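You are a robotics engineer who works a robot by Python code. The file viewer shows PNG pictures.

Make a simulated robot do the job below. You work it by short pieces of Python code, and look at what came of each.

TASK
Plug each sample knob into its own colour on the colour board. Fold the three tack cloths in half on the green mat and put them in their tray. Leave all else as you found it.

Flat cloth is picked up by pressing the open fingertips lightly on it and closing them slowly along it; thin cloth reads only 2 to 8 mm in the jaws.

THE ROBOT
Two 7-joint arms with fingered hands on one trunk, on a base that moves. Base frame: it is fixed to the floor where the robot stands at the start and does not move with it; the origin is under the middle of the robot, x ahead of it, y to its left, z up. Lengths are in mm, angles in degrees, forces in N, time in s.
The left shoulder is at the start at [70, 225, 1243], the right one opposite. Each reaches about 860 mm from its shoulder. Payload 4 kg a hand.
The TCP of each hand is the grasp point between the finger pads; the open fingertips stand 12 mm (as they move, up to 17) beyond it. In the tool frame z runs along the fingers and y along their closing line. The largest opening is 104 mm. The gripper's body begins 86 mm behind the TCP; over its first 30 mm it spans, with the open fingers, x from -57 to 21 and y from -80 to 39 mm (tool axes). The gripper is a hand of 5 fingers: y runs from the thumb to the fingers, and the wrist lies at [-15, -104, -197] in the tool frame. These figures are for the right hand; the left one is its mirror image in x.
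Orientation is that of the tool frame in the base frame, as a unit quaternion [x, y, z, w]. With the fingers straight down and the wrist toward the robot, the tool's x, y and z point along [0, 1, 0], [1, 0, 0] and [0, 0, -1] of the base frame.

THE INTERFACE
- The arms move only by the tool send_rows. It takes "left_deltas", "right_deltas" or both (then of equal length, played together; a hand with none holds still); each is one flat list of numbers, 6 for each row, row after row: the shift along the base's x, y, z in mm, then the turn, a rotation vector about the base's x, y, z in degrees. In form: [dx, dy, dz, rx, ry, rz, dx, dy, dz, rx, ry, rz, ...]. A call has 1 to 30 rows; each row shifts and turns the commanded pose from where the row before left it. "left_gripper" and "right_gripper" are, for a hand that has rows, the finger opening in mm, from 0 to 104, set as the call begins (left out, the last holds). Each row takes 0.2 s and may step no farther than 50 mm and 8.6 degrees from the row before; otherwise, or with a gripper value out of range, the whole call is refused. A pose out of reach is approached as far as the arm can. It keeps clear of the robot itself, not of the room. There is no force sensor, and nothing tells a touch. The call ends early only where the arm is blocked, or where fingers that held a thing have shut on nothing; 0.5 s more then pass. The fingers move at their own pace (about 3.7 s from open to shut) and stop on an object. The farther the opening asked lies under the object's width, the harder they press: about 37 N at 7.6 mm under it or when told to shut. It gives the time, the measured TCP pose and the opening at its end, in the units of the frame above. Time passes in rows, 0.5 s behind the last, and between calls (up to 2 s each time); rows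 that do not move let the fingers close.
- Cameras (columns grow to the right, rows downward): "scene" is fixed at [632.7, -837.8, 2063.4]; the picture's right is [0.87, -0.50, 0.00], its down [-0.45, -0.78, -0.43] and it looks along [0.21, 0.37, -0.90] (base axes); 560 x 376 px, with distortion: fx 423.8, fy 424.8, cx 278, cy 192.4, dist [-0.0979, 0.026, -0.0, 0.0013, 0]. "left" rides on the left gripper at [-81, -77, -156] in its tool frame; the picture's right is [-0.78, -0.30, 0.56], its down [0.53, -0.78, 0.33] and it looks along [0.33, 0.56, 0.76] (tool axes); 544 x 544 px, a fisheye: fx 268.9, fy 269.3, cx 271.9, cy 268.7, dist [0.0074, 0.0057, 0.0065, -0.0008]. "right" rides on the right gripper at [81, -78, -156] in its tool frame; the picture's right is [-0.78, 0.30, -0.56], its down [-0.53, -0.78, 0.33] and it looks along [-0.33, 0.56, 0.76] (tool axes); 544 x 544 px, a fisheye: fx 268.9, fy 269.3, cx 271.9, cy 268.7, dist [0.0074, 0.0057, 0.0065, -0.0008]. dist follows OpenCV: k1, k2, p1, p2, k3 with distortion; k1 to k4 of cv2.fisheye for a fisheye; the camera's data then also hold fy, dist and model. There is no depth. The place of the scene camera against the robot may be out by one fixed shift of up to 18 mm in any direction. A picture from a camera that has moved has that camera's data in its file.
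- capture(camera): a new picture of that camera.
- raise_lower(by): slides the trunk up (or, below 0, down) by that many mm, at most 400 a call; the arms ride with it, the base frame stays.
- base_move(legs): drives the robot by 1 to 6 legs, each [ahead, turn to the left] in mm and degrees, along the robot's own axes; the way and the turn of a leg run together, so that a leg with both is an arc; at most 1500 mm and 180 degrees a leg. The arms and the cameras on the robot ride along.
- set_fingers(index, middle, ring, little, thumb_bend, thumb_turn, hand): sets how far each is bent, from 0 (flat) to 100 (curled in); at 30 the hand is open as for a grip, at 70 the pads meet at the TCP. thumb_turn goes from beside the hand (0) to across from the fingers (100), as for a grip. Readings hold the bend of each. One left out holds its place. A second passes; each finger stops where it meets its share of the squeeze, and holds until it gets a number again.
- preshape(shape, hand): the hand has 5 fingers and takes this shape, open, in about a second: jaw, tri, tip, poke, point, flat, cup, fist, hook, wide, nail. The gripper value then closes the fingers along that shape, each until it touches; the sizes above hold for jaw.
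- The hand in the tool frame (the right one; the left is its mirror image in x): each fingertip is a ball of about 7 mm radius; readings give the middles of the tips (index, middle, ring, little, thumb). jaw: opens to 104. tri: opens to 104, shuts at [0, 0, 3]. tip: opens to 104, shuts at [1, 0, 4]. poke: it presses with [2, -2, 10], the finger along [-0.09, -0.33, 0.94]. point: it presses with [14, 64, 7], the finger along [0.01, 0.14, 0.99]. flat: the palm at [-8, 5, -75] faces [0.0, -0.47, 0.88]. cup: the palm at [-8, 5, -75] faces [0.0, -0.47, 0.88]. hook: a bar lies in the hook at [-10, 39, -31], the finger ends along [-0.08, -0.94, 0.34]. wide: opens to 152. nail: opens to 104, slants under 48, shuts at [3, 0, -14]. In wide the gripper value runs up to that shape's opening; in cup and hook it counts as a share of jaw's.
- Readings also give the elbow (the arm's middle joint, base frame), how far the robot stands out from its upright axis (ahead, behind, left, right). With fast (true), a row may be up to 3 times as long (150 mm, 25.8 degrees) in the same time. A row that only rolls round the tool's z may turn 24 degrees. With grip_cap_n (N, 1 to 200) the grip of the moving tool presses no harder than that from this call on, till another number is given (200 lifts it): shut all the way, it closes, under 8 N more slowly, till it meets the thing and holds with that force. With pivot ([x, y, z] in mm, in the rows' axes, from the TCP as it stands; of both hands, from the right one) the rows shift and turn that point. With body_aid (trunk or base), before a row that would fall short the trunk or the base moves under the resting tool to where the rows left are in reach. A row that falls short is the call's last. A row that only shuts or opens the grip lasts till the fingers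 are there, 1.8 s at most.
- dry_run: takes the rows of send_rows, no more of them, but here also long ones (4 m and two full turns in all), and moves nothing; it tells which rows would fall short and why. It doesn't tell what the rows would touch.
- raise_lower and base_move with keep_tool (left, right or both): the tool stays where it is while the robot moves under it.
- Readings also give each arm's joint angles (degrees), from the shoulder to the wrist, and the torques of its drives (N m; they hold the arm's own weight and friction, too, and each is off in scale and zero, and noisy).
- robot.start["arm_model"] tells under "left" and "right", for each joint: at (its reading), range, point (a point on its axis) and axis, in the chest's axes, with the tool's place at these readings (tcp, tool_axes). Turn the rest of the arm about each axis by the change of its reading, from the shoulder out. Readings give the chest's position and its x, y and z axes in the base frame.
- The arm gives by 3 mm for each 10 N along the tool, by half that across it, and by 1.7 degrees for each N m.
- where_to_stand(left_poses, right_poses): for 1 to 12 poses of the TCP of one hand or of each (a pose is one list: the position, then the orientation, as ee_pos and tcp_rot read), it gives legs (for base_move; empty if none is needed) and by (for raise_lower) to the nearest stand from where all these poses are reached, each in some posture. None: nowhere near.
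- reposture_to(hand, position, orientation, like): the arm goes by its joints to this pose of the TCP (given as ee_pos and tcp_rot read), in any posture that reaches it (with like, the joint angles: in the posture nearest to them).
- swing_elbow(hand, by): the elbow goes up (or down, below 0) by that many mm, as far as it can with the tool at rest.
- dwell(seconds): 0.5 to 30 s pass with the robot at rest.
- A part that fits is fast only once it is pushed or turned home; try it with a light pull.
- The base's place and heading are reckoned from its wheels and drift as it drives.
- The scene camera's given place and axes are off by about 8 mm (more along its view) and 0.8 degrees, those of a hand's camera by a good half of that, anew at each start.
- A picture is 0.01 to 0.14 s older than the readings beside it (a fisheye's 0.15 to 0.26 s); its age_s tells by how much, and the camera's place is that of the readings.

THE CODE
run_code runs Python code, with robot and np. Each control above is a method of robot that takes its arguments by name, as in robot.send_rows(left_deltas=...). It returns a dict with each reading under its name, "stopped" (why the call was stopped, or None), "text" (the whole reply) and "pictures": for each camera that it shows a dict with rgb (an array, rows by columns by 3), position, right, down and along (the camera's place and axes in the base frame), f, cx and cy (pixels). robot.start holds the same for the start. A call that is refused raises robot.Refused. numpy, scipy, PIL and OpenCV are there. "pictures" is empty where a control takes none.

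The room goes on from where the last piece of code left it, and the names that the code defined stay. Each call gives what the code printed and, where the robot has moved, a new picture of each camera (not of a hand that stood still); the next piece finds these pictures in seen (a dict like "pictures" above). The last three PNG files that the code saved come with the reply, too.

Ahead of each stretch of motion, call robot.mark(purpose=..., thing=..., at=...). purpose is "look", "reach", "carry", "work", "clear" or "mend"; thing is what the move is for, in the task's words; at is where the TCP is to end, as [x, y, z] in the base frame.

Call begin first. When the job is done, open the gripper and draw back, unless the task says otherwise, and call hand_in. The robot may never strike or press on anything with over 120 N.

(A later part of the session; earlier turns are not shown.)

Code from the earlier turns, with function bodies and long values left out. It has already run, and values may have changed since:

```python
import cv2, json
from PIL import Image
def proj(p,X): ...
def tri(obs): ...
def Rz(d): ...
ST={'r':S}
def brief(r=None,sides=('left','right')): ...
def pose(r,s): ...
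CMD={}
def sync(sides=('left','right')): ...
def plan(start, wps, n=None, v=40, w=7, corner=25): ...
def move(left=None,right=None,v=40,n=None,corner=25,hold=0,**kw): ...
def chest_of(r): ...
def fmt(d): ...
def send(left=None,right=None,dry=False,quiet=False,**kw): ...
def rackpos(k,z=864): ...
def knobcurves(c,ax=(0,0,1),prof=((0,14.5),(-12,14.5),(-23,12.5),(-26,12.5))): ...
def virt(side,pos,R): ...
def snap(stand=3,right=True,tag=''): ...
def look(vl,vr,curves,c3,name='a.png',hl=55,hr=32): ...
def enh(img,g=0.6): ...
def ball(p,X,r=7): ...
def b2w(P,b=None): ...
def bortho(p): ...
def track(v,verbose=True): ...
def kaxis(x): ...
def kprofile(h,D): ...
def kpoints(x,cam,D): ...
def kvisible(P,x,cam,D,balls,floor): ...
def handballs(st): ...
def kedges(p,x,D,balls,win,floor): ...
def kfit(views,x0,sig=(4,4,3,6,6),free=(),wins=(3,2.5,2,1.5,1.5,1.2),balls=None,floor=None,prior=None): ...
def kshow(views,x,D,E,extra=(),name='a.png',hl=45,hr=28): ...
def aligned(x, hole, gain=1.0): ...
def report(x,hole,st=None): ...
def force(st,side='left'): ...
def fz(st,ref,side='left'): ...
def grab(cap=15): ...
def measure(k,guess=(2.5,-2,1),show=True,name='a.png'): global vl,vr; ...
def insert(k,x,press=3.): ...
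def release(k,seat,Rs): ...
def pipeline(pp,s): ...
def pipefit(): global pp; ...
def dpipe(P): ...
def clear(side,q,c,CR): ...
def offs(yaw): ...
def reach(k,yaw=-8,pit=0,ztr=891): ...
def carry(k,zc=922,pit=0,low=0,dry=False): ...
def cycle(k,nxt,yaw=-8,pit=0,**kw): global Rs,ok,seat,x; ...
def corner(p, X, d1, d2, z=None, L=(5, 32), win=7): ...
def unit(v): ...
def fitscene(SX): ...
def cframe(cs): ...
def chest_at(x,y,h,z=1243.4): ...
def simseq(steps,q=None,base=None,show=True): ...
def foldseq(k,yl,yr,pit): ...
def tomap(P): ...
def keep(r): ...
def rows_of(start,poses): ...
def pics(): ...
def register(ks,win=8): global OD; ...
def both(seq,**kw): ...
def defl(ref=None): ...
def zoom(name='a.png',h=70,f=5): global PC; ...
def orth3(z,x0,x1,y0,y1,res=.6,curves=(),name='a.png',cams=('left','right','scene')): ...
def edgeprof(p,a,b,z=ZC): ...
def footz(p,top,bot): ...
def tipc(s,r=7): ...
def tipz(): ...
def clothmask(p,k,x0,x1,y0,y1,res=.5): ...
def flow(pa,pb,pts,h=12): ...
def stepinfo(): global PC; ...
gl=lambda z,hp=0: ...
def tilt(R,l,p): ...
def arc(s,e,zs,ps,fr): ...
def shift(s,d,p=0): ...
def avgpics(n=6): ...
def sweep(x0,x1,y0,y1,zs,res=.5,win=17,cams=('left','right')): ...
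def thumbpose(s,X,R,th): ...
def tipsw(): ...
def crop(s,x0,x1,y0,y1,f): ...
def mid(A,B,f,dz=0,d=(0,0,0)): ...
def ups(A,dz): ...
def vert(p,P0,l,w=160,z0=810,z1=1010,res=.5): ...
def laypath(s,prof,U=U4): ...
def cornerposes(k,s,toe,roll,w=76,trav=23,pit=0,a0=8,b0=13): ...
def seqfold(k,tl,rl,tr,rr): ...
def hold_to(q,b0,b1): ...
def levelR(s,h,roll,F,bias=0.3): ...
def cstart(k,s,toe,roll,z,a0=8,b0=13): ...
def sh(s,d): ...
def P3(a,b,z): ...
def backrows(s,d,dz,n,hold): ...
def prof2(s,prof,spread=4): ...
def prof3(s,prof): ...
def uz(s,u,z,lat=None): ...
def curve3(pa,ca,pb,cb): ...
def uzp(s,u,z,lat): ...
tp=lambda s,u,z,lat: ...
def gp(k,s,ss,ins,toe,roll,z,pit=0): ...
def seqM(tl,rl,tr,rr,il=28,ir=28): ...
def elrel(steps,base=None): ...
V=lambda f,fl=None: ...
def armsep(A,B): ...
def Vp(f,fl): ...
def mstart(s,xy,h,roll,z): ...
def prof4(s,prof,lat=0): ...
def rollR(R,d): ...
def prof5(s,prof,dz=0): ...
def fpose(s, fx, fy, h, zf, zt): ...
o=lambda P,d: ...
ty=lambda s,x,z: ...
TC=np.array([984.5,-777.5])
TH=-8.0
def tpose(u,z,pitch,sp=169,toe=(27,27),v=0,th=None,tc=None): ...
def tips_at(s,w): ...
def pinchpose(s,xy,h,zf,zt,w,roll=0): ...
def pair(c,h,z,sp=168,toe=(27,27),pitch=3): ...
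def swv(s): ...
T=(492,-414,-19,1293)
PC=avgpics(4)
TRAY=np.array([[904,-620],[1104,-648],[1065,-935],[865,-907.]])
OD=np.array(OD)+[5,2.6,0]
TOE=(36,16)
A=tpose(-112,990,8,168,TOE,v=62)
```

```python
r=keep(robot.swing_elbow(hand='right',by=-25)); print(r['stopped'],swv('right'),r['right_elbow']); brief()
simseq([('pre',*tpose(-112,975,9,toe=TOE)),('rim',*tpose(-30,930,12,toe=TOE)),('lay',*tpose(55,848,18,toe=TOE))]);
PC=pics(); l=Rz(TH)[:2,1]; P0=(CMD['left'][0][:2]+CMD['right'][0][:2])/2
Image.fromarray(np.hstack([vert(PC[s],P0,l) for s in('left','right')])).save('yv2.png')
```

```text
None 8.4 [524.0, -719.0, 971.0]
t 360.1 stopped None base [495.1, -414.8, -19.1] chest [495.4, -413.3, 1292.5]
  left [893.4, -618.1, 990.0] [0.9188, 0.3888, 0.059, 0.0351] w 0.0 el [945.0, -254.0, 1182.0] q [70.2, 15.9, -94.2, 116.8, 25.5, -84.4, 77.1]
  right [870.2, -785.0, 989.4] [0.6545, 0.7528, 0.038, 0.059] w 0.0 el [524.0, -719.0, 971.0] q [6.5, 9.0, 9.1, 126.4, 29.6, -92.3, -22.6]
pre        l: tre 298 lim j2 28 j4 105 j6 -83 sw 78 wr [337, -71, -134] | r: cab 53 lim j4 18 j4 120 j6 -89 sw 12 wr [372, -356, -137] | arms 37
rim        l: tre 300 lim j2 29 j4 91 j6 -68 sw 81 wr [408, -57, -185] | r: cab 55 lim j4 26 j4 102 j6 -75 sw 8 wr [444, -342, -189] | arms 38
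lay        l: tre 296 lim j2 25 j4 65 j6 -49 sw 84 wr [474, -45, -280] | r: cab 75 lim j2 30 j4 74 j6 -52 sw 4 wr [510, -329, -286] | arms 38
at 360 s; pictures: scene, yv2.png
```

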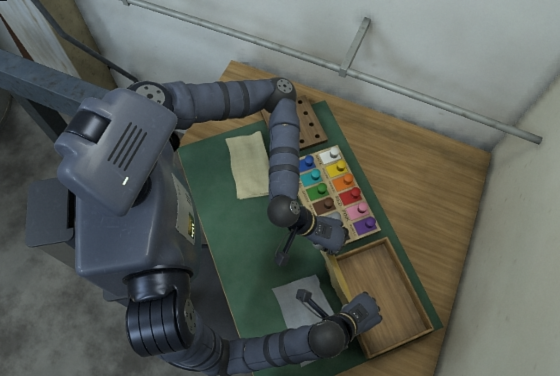

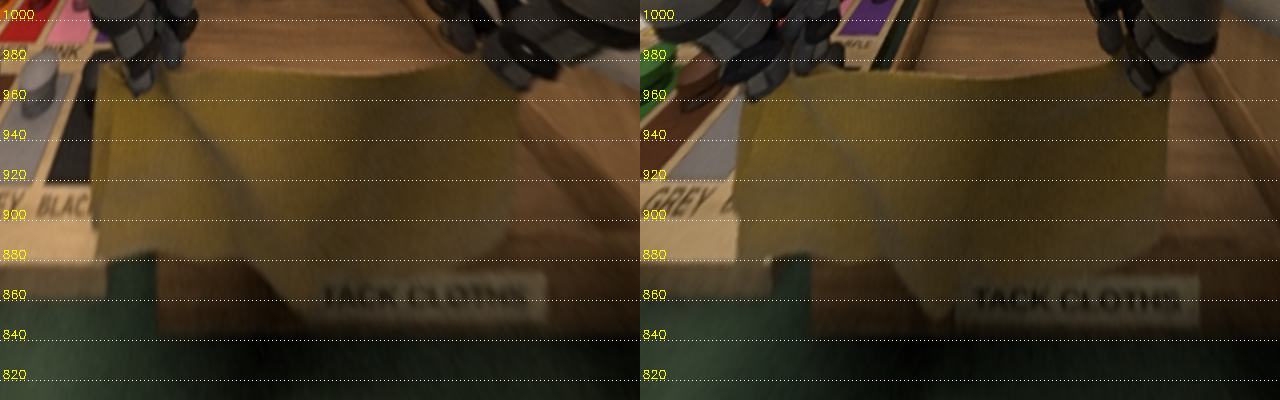

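```python
def handview(cam,s,x,name=None):
    p,R=pose(ST['r'],s); sx=1 if s=='right' else -1
    y=np.arange(-70,90,.25); z=np.arange(-110,25,.25); Zz,Yy=np.meshgrid(z,y,indexing='ij')
    W=p+np.c_[np.full(Yy.size,x*sx),Yy.ravel(),Zz.ravel()]@R.T
    uv=proj(PC[cam],W).astype(np.float32).reshape(*Zz.shape,2)
    im=enh(cv2.remap(np.ascontiguousarray(PC[cam]['rgb']),uv[...,0],uv[...,1],cv2.INTER_CUBIC),.6).copy()
    for zz in range(-100,25,20): r=int((zz+110)/.25); im[r,::4]=255; cv2.putText(im,str(zz),(2,r-2),0,.4,(255,255,0),1)
    for yy in range(-60,90,20): c=int((yy+70)/.25); im[::4,c]=255; cv2.putText(im,str(yy),(c+2,12),0,.4,(255,255,0),1)
    return im
PC=avgpics(4)
Image.fromarray(np.hstack([handview('left','right',6),handview('right','left',6)])).save('hv1.png')
```

```text
at 360 s; pictures: hv1.png
```

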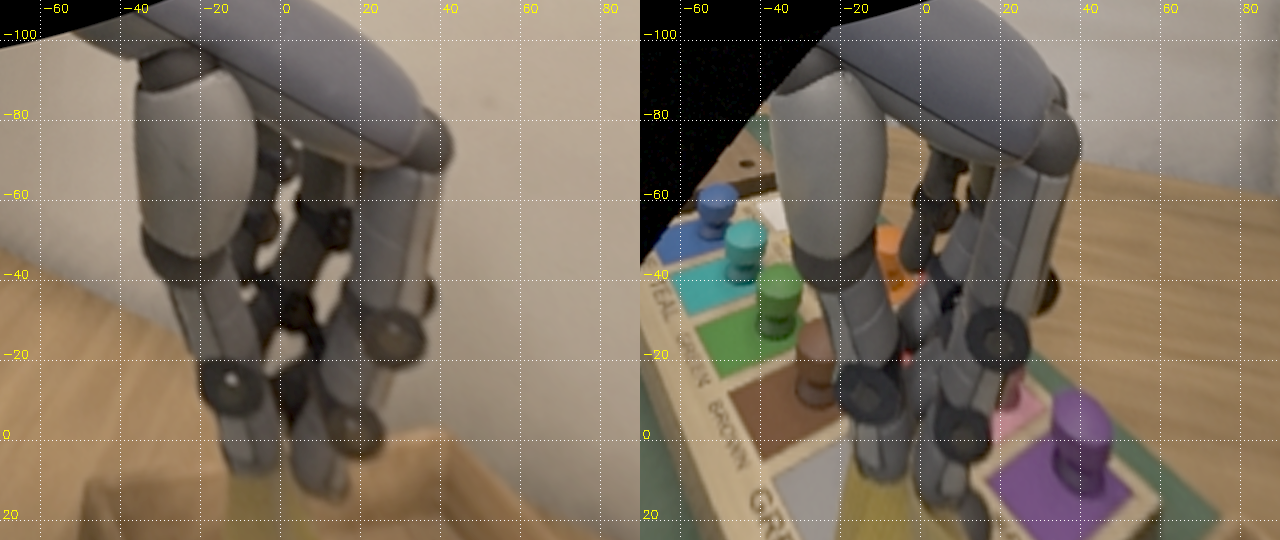

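```python
robot.mark(purpose='carry',thing='yellow tack cloth (into the tray)',at=[1010,-868,846])
W=[tpose(-128,980,8,168,(35,17),v=20),tpose(-128,962,8,168,(34,18),v=-3),tpose(-85,942,8,168,(33,19),v=-3),tpose(-40,915,8,168,(32,20),v=-3),tpose(-8,897,8,168,(31,20),v=-3)]
move([w[0] for w in W],[w[1] for w in W],v=20,corner=15,hold=1); brief(); print(swv('right'))
PC=pics(); Image.fromarray(np.hstack([cv2.resize(enh(PC[s]['rgb'],.7),None,fx=1.7,fy=1.7,interpolation=cv2.INTER_CUBIC) for s in('left','right')])).save('tr2.png')
```

```text
left tre 298 pipe 104 cab 272 wall 196 table 109 lim 27 | el [ 919.6 -313.9 1151. ] sw 80
right tre 614 pipe 489 cab 50 wall 82 table 92 lim 18 | el [ 578.3 -751.4  991.5] sw 9
arms 34
t 363.5 stopped None base [495.1, -414.8, -19.1] chest [495.5, -412.9, 1292.9]
  left [987.9, -697.0, 897.2] [0.9018, 0.4268, 0.058, 0.0361] w 0.0 el [920.0, -315.0, 1152.0] q [65.1, 4.5, -96.4, 80.6, 22.5, -64.0, 73.1]
  right [965.1, -863.8, 896.6] [0.6273, 0.7756, 0.036, 0.061] w 0.0 el [571.0, -765.0, 995.0] q [17.7, 14.2, 6.1, 90.3, 36.8, -71.7, -38.0]
12.9
at 363 s; pictures: scene, right, left, tr2.png
```

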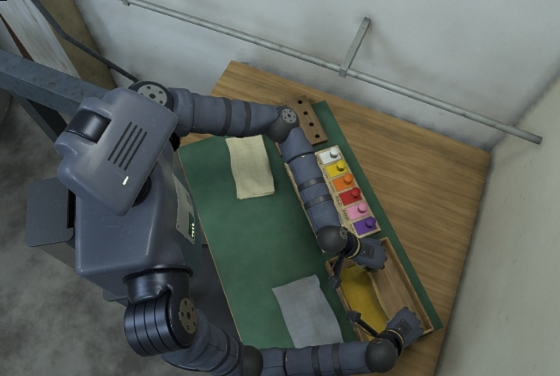

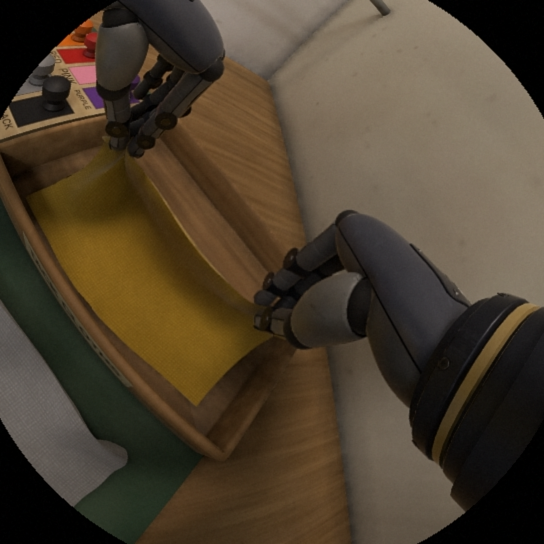

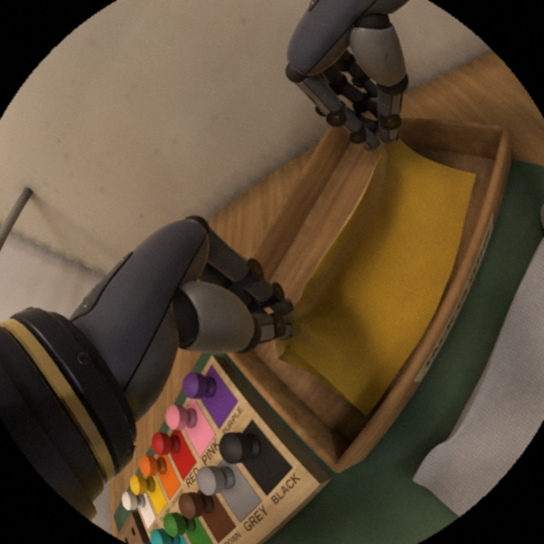

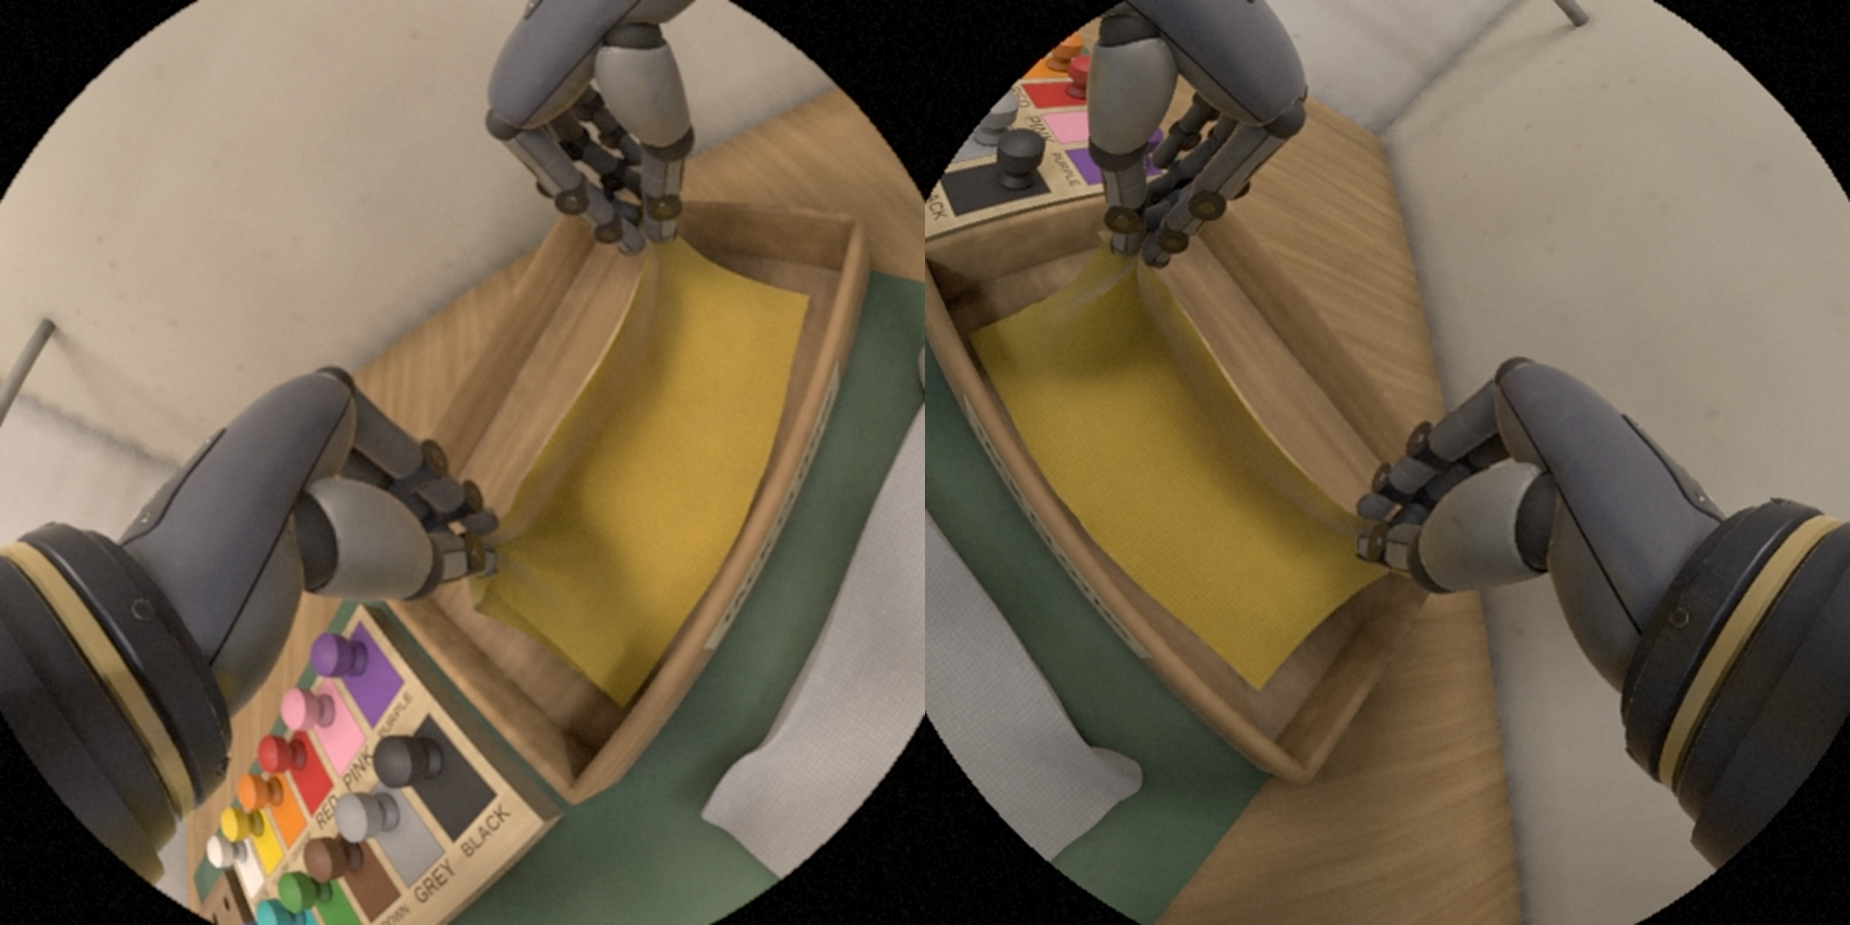

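```python
def tuv(X):
    X=np.atleast_2d(X); return np.c_[(X[:,:2]-TC)@Rz(TH)[:2,:2],X[:,2:]].round(1)
k=1.7
for nm,a,b in(('hem R',(810,295),(1258,689)),('hem L',(622,704),(970,331)),('rim NR outer',(858,216),(1308,770)),):
    X,e=tri([(PC['left'],np.array(a)/k),(PC['right'],(np.array(b)-[925,0])/k)]); print(nm,X.round(1),tuv(X),e)
def torth(z,name,cams=('left','right','scene'),res=.6,u0=-130,u1=130,v0=-170,v1=170,g=.75):
    u=np.arange(u1,u0,-res); v=np.arange(v1,v0,-res); Uu,Vv=np.meshgrid(u,v,indexing='ij')
    W=np.c_[TC+np.c_[Uu.ravel(),Vv.ravel()]@Rz(TH)[:2,:2].T,np.full(Uu.size,z)]; ims=[]
    for s in cams:
        uv=proj(PC[s],W).astype(np.float32).reshape(*Uu.shape,2)
        im=enh(cv2.remap(np.ascontiguousarray(PC[s]['rgb']),uv[...,0],uv[...,1],cv2.INTER_CUBIC),g).copy()
        for uu in range(int(np.ceil(u0/50)*50),u1,50): r=int((u1-uu)/res); im[min(r,len(u)-1),::5]=255; cv2.putText(im,str(uu),(2,r-2),0,.4,(255,255,0),1)
        for vv in range(int(np.ceil(v0/50)*50),v1,50): c=int((v1-vv)/res); im[::5,min(c,len(v)-1)]=255; cv2.putText(im,str(vv),(c+2,12),0,.4,(255,255,0),1)
        ims.append(im)
    out=np.hstack(ims)
    if name: Image.fromarray(out).save(name)
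    return out
Image.fromarray(np.vstack([torth(862,None),torth(828,None)])).save('to1.png')
```

```text
hem R [ 895.5 -877.6  830.3] [[ -74.2 -111.5  830.3]] [array([-0., -0.]), array([-0.,  0.])]
hem L [ 919.5 -656.2  829.1] [[-81.2 111.1 829.1]] [array([-0.3, -0.2]), array([-0.3,  0.2])]
rim NR outer [ 868.9 -898.6  867.8] [[ -97.6 -136.   867.8]] [array([-0.6, -0.2]), array([-0.5,  0.6])]
at 363 s; pictures: to1.png
```

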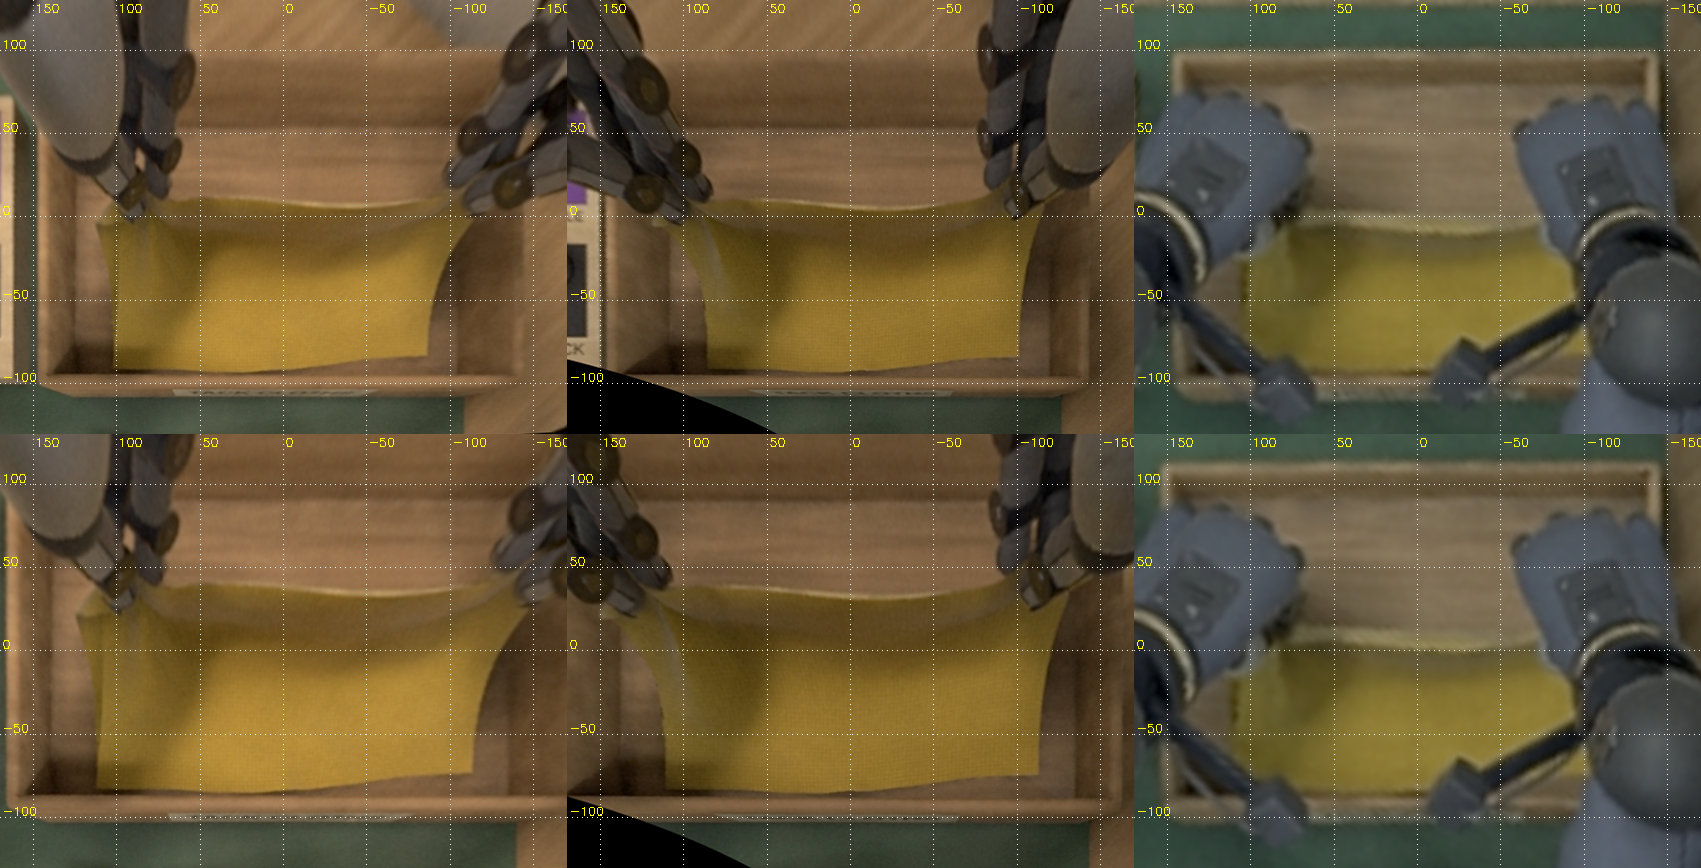

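```python
W=[tpose(20,874,7,168,(30,21),v=-2),tpose(38,849,6,168,(29,22),v=-2)]
move([w[0] for w in W],[w[1] for w in W],v=16,corner=10,hold=1,quiet=True); brief()
zoom('z4.png',h=110,f=3)
```

```text
t 365.3 stopped None base [495.1, -414.8, -19.1] chest [495.0, -412.5, 1293.0]
  left [1033.6, -702.3, 850.3] [0.8945, 0.4437, 0.045, 0.031] w 0.0 el [904.0, -332.0, 1135.0] q [61.7, 0.9, -95.5, 63.7, 23.6, -53.0, 69.1]
  right [1010.4, -868.2, 850.6] [0.6153, 0.7866, 0.026, 0.045] w 0.0 el [615.0, -770.0, 1013.0] q [26.1, 12.7, 2.3, 71.3, 37.0, -64.4, -44.3]
at 365 s; pictures: scene, right, left, z4.png
```

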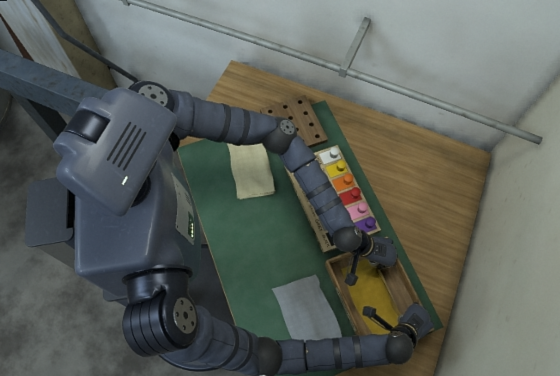

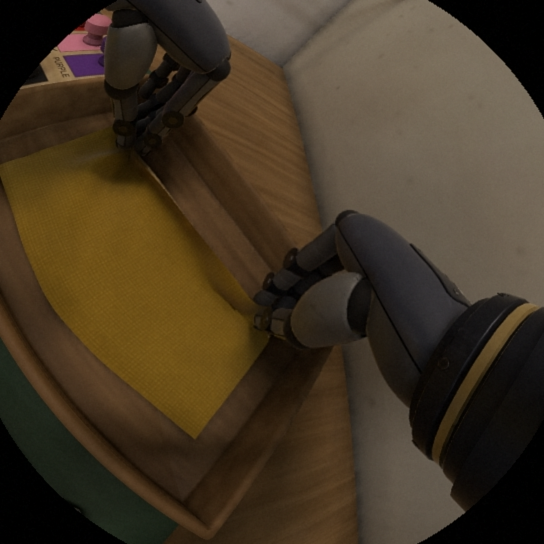

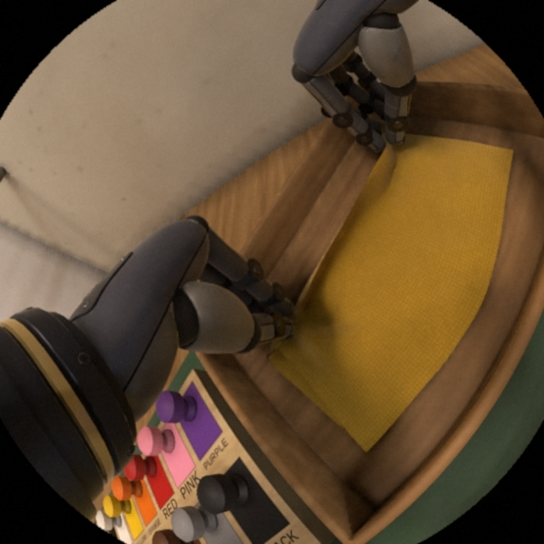

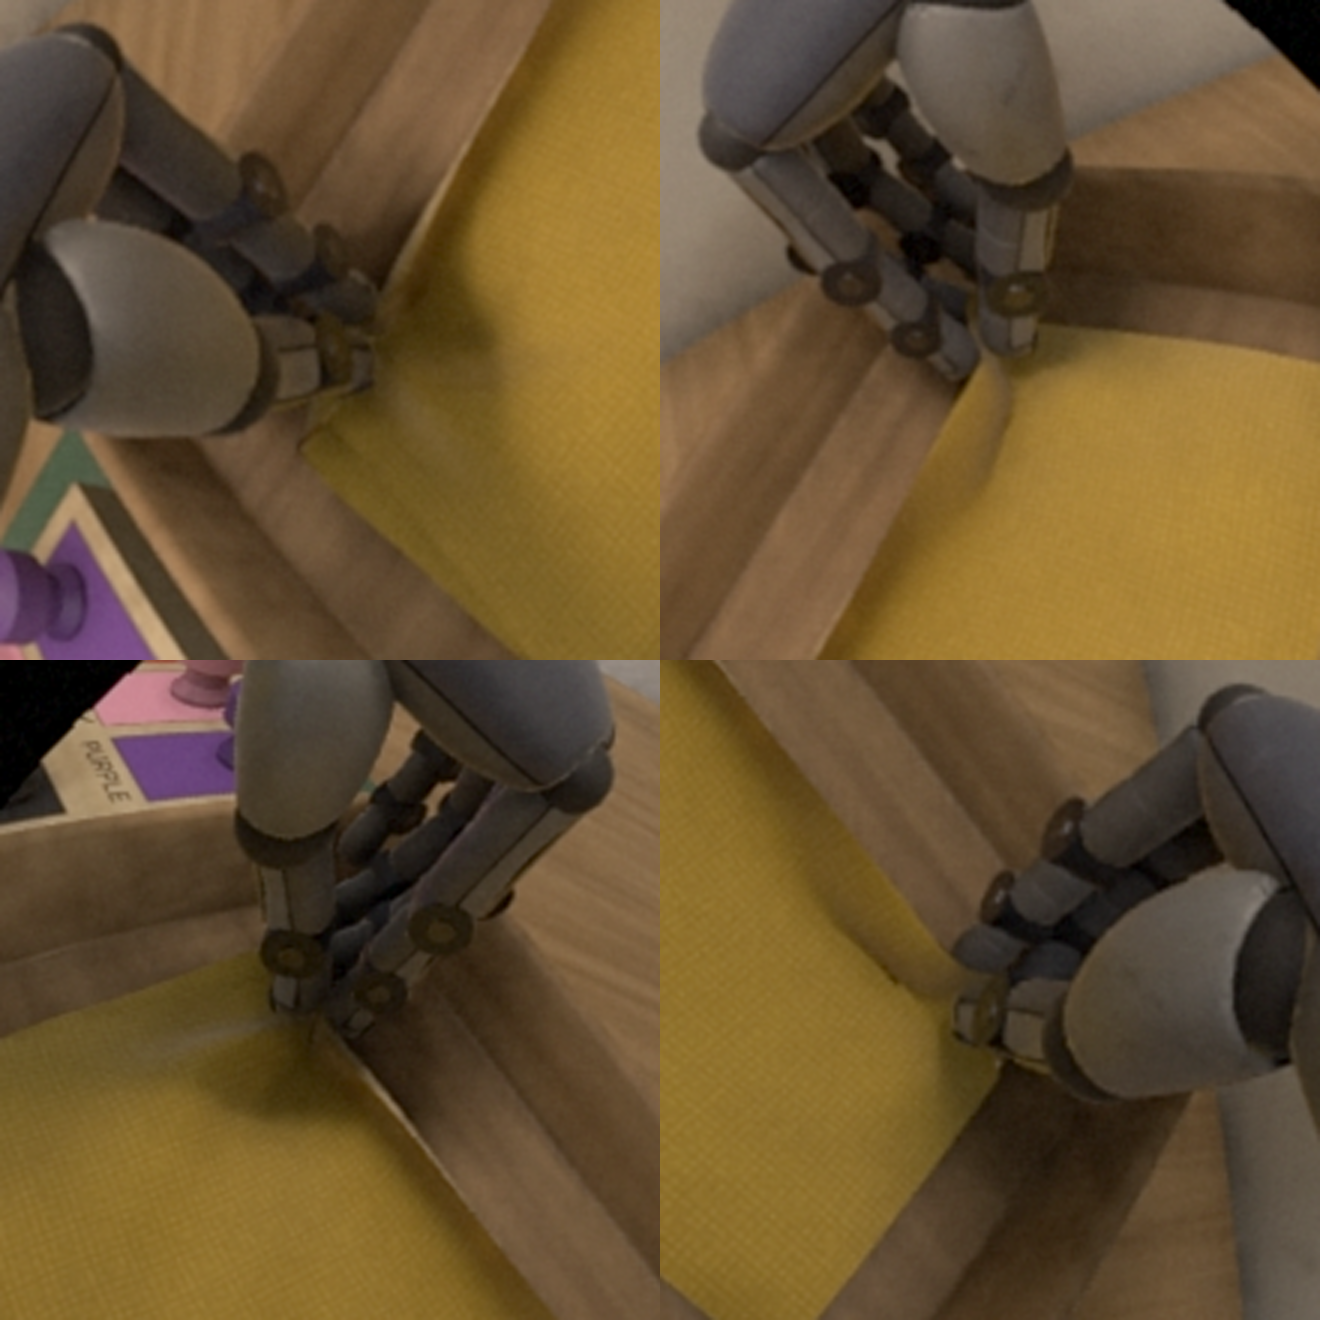

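```python
W=[tpose(39,850,6,168,(29,22),v=-2),tpose(41,858,6,168,(29,22),v=-2),tpose(25,893,6,168,(28,23),v=-2),tpose(-30,915,5,168,(27,24),v=0)]
robot.mark(purpose='clear',thing='yellow tack cloth',at=W[-1][1][0].tolist())
pl_=[W[0][0]]*3+plan(W[0][0],[w[0] for w in W[1:]],7,corner=12); pr_=[W[0][1]]*3+plan(W[0][1],[w[1] for w in W[1:]],7,corner=12)
send(pl_+[pl_[-1]],pr_+[pr_[-1]],lg=30,rg=30); brief(); print(swv('right'))
PC=avgpics(3); torth(831,'to2.png',u0=-290,u1=110);
```

```text
left tre 297 pipe 151 cab 335 wall 163 table 61 lim 24 | el [ 919.5 -312.2 1151.5] sw 77
right tre 632 pipe 468 cab 44 wall 49 table 61 lim 36 | el [ 564.  -776.9  998.4] sw 16
arms 33
t 367.7 stopped None base [495.1, -414.8, -19.1] chest [495.2, -412.8, 1293.1]
  left [966.5, -690.3, 915.0] [0.8864, 0.4607, 0.038, 0.024] w 29.9 el [922.0, -314.0, 1156.0] q [65.7, 4.8, -94.8, 85.6, 24.7, -71.1, 76.8]
  right [943.2, -857.0, 914.8] [0.6025, 0.7968, 0.022, 0.04] w 31.3 el [565.0, -775.0, 997.0] q [17.4, 16.3, 5.9, 94.7, 39.2, -79.0, -37.6]
15.0
at 368 s; pictures: scene, right, left, to2.png
```

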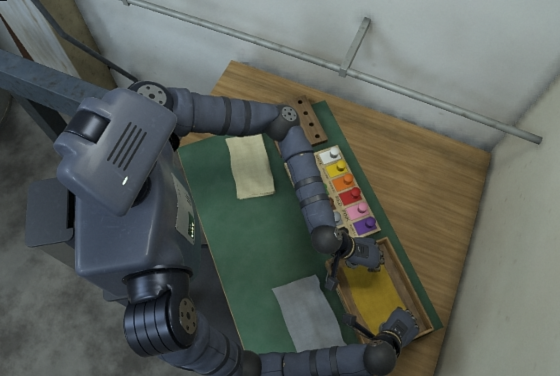

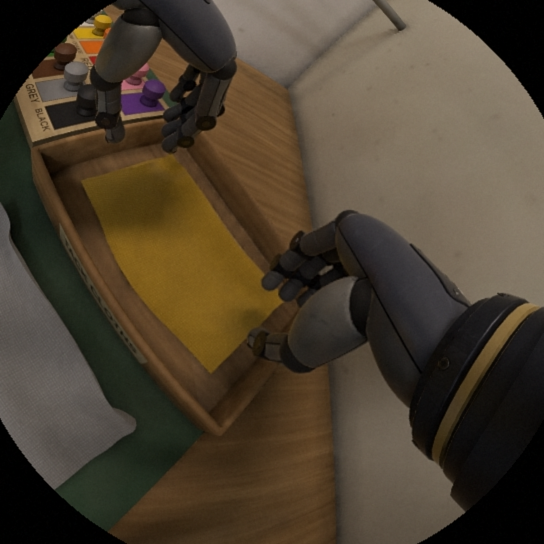

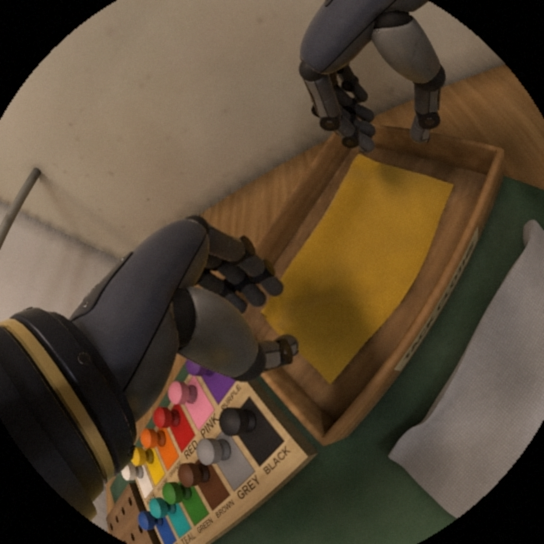

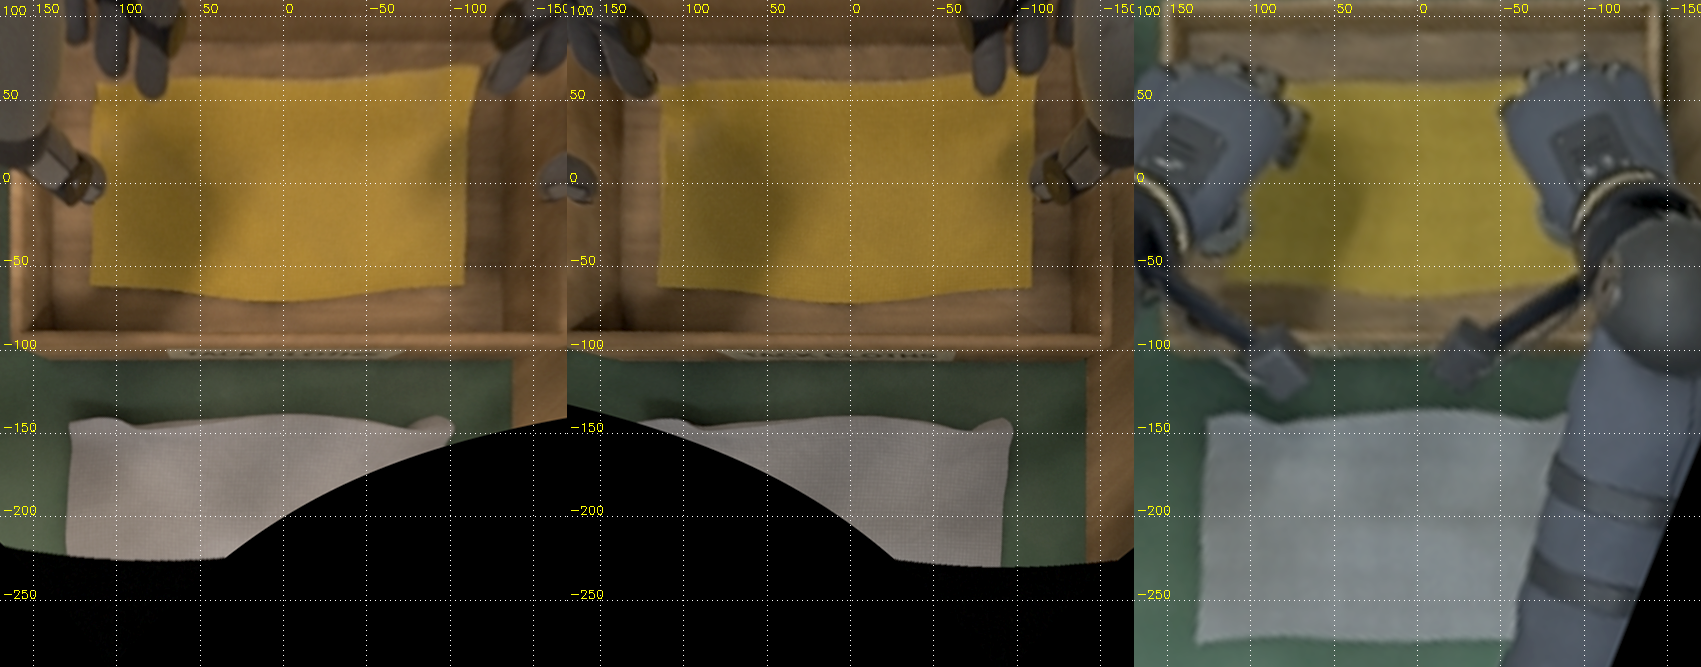

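```python
PC=avgpics(6)
Image.fromarray(np.vstack([torth(z,None,cams=('left','right'),res=.33,u0=-195,u1=-85,v0=-130,v1=160,g=.7) for z in(822,830,838)])).save('to3.png')
for s in('left','right'): print(s,tuv(PC[s]['position']))
```

```text
left [[-147.8   47.8 1058.7]]
right [[-151.2  -44.9 1059.2]]
at 368 s; pictures: to3.png
```

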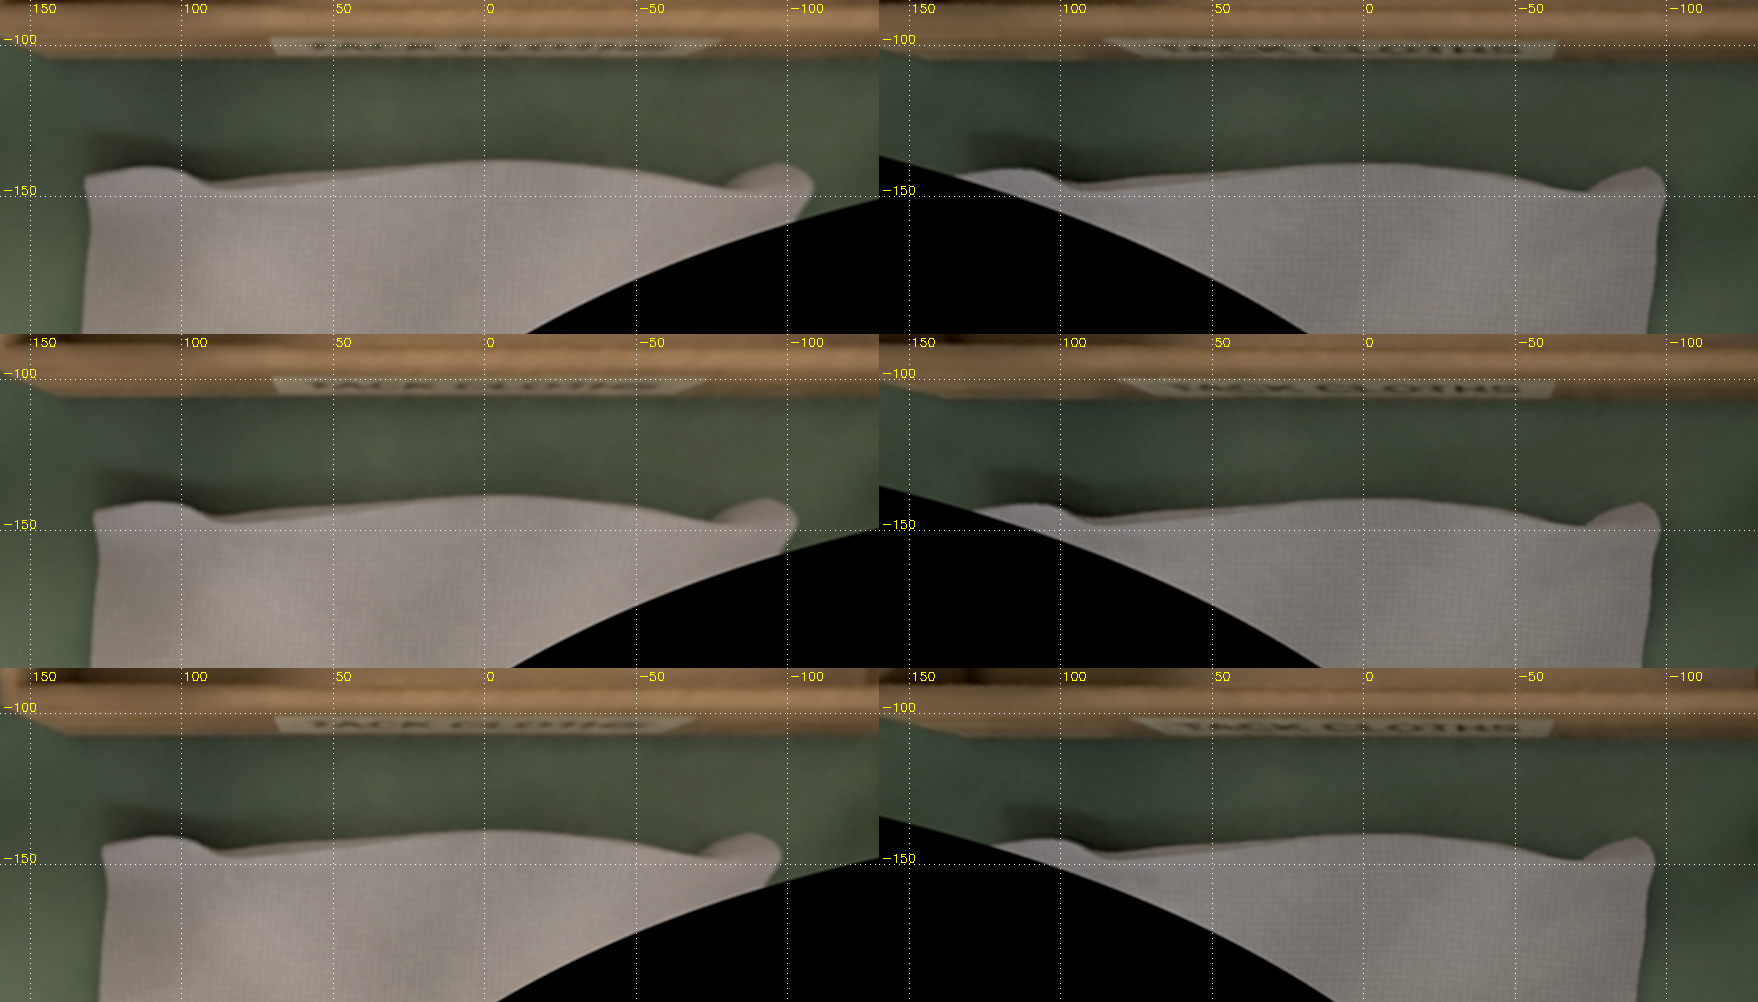

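```python
robot.mark(purpose='reach',thing='grey tack cloth (at its crease)',at=[816,-825,834])
for s in('left','right'):
    r=keep(robot.preshape(shape='tri',hand=s)); print(s,r['stopped'],r[s+'_gripper_width'],r[s+'_bend'],r[s+'_fingertips'])
brief()
```

```text
left None 96.1 [32.0, 31.0, 92.0, 94.0, 35.0, 98.0] [[-7.7, 53.4, 3.7], [8.7, 57.3, 3.5], [25.3, -6.9, -49.8], [36.8, -8.6, -58.0], [0.0, -59.2, 2.3]]
right None 95.8 [31.0, 30.0, 93.0, 93.0, 35.0, 98.0] [[7.7, 58.1, 3.2], [-7.4, 59.3, 3.1], [-25.3, -7.4, -52.4], [-35.4, -9.3, -57.7], [-0.4, -58.1, 1.2]]
t 369.6 stopped None base [495.1, -414.8, -19.1] chest [495.6, -412.9, 1293.1]
  left [967.1, -690.3, 914.6] [0.8867, 0.4603, 0.038, 0.024] w 96.8 el [922.0, -314.0, 1156.0] q [65.7, 4.8, -94.8, 85.5, 24.8, -71.0, 76.7]
  right [943.9, -857.2, 914.6] [0.6025, 0.7968, 0.022, 0.039] w 95.8 el [565.0, -775.0, 998.0] q [17.5, 16.3, 5.9, 94.5, 39.2, -79.0, -37.6]
at 370 s; pictures: scene, right, left
```

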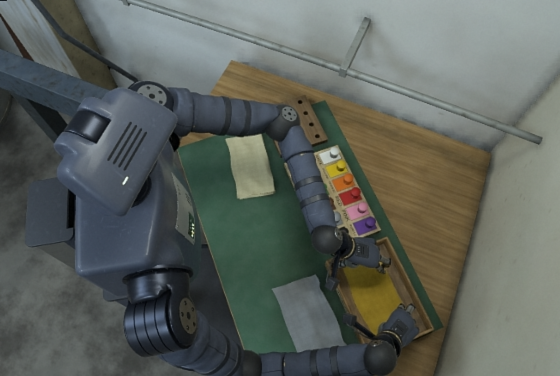

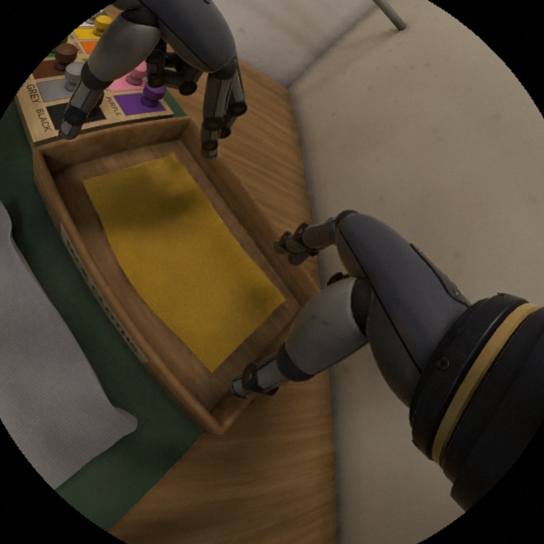

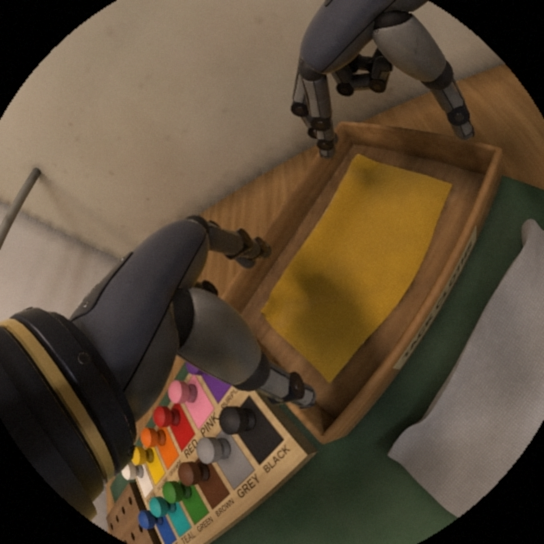

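```python
for toe in((30,20),(33,17)):
  for sw in(None,8):
    print(toe,sw)
    simseq(([('swing','right',sw)] if sw else [])+[('g_pre',*tpose(-162,885,2,168,toe,v=14)),('g_pin',*tpose(-162,833,2,168,toe,v=14)),('g_up',*tpose(-150,975,6,168,toe,v=8)),('rim',*tpose(-40,925,8,168,toe))]);
```

```text
(30, 20) None
g_pre      l: tre 290 lim j2 28 j4 102 j6 -82 sw 72 wr [303, -73, -214] | r: cab 37 lim j4 28 j4 116 j6 -80 sw 21 wr [347, -353, -214] | arms 32
g_pin      l: tre 283 lim j2 27 j4 95 j6 -76 sw 72 wr [303, -73, -266] | r: cab 41 lim j4 29 j4 109 j6 -72 sw 20 wr [347, -353, -266] | arms 32
g_up       l: tre 286 lim j6 23 j4 109 j6 -92 sw 74 wr [302, -79, -131] | r: cab 25 lim j4 20 j4 124 j6 -90 sw 20 wr [347, -359, -131] | arms 32
rim        l: tre 299 lim j6 25 j4 90 j6 -72 sw 78 wr [406, -67, -184] | r: cab 27 lim j4 22 j4 100 j6 -77 sw 15 wr [450, -347, -186] | arms 32
(30, 20) 8
swing right [ 565. -775.  998.] -> [ 579. -752.  993.]
g_pre      l: tre 290 lim j2 28 j4 102 j6 -82 sw 72 wr [303, -73, -214] | r: cab 62 lim j4 28 j4 116 j6 -84 sw 13 wr [347, -353, -214] | arms 32
g_pin      l: tre 283 lim j2 27 j4 95 j6 -76 sw 72 wr [303, -73, -266] | r: cab 63 lim j4 29 j4 109 j6 -76 sw 13 wr [347, -353, -266] | arms 32
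g_up       l: tre 286 lim j6 23 j4 109 j6 -92 sw 74 wr [302, -79, -131] | r: cab 53 lim j4 20 j4 124 j6 -95 sw 12 wr [347, -359, -131] | arms 32
rim        l: tre 299 lim j6 25 j4 90 j6 -72 sw 78 wr [406, -67, -184] | r: cab 55 lim j6 22 j4 100 j6 -80 sw 8 wr [450, -347, -186] | arms 32
(33, 17) None
g_pre      l: tre 290 lim j2 28 j4 102 j6 -80 sw 73 wr [305, -68, -214] | r: cab 38 lim j4 27 j4 117 j6 -80 sw 19 wr [344, -348, -214] | arms 33
g_pin      l: tre 283 lim j2 28 j4 95 j6 -74 sw 73 wr [305, -68, -266] | r: cab 46 lim j4 28 j4 110 j6 -71 sw 19 wr [344, -348, -266] | arms 33
g_up       l: tre 286 lim j6 25 j4 109 j6 -90 sw 75 wr [305, -74, -130] | r: cab 31 lim j4 19 j4 125 j6 -90 sw 19 wr [344, -355, -132] | arms 33
rim        l: tre 299 lim j6 27 j4 90 j6 -70 sw 79 wr [408, -62, -184] | r: cab 33 lim j4 21 j4 101 j6 -77 sw 14 wr [447, -343, -186] | arms 33
(33, 17) 8
swing right [ 565. -775.  998.] -> [ 579. -752.  993.]
g_pre      l: tre 290 lim j2 28 j4 102 j6 -80 sw 73 wr [305, -68, -214] | r: cab 67 lim j4 27 j4 117 j6 -84 sw 12 wr [344, -348, -214] | arms 33
g_pin      l: tre 283 lim j2 28 j4 95 j6 -74 sw 73 wr [305, -68, -266] | r: cab 67 lim j4 28 j4 110 j6 -75 sw 12 wr [344, -348, -266] | arms 33
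g_up       l: tre 286 lim j6 25 j4 109 j6 -90 sw 75 wr [305, -74, -130] | r: cab 57 lim j4 19 j4 125 j6 -94 sw 11 wr [344, -355, -132] | arms 33
rim        l: tre 299 lim j6 27 j4 90 j6 -70 sw 79 wr [408, -62, -184] | r: cab 61 lim j4 21 j4 101 j6 -80 sw 7 wr [447, -343, -186] | arms 33
at 370 s; pictures: none, as the robot has not moved
```

```python
TOE=(31,19)
W=[tpose(-100,912,3,168,TOE,v=9),tpose(-163,880,2,168,TOE,v=14)]
move([w[0] for w in W],[w[1] for w in W],n=9,hold=2,lg=42,rg=42); brief(); print(swv('right'))
c,CR=chest_of(ST['r']); print(fmt(clear('right',np.array(ST['r']['right_joint angles']),c,CR)))
print(ST['r']['left_fingertips'],ST['r']['right_fingertips'])
PC=avgpics(4); Image.fromarray(np.hstack([handview('left','right',0),handview('right','left',0)])).save('hv2.png')
torth(832,'to4.png',u0=-290,u1=-70,res=.5,cams=('left','right'));
```

```text
left tre 290 pipe 146 cab 262 wall 221 table 91 lim 28 | el [ 901.1 -306.7 1115.6] sw 73
right tre 625 pipe 497 cab 38 wall 108 table 90 lim 28 | el [ 441.8 -729.   975.9] sw 20
arms 32
t 374.0 stopped None base [495.1, -414.8, -19.1] chest [495.5, -412.9, 1294.0]
  left [836.8, -658.3, 879.9] [0.9023, 0.4306, 0.016, 0.01] w 42.5 el [901.0, -307.0, 1117.0] q [58.2, 4.6, -101.4, 101.3, 17.0, -81.3, 86.5]
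  right [813.9, -824.7, 879.6] [0.6355, 0.7719, 0.011, 0.014] w 42.8 el [442.0, -730.0, 977.0] q [-6.7, 15.3, 13.8, 115.6, 39.4, -78.9, -33.9]
20.4
tre 625 pipe 584 cab 42 wall 200 table 90
[[-8.9, 28.5, 4.4], [8.9, 28.0, 3.0], [25.0, -6.8, -54.7], [36.0, -8.0, -61.8], [0.3, -29.1, 3.2]] [[7.9, 28.0, 4.6], [-8.2, 28.0, 3.6], [-25.1, -7.4, -55.3], [-37.2, -8.3, -61.0], [0.0, -29.3, 2.4]]
at 374 s; pictures: scene, right, left, hv2.png, to4.png
```

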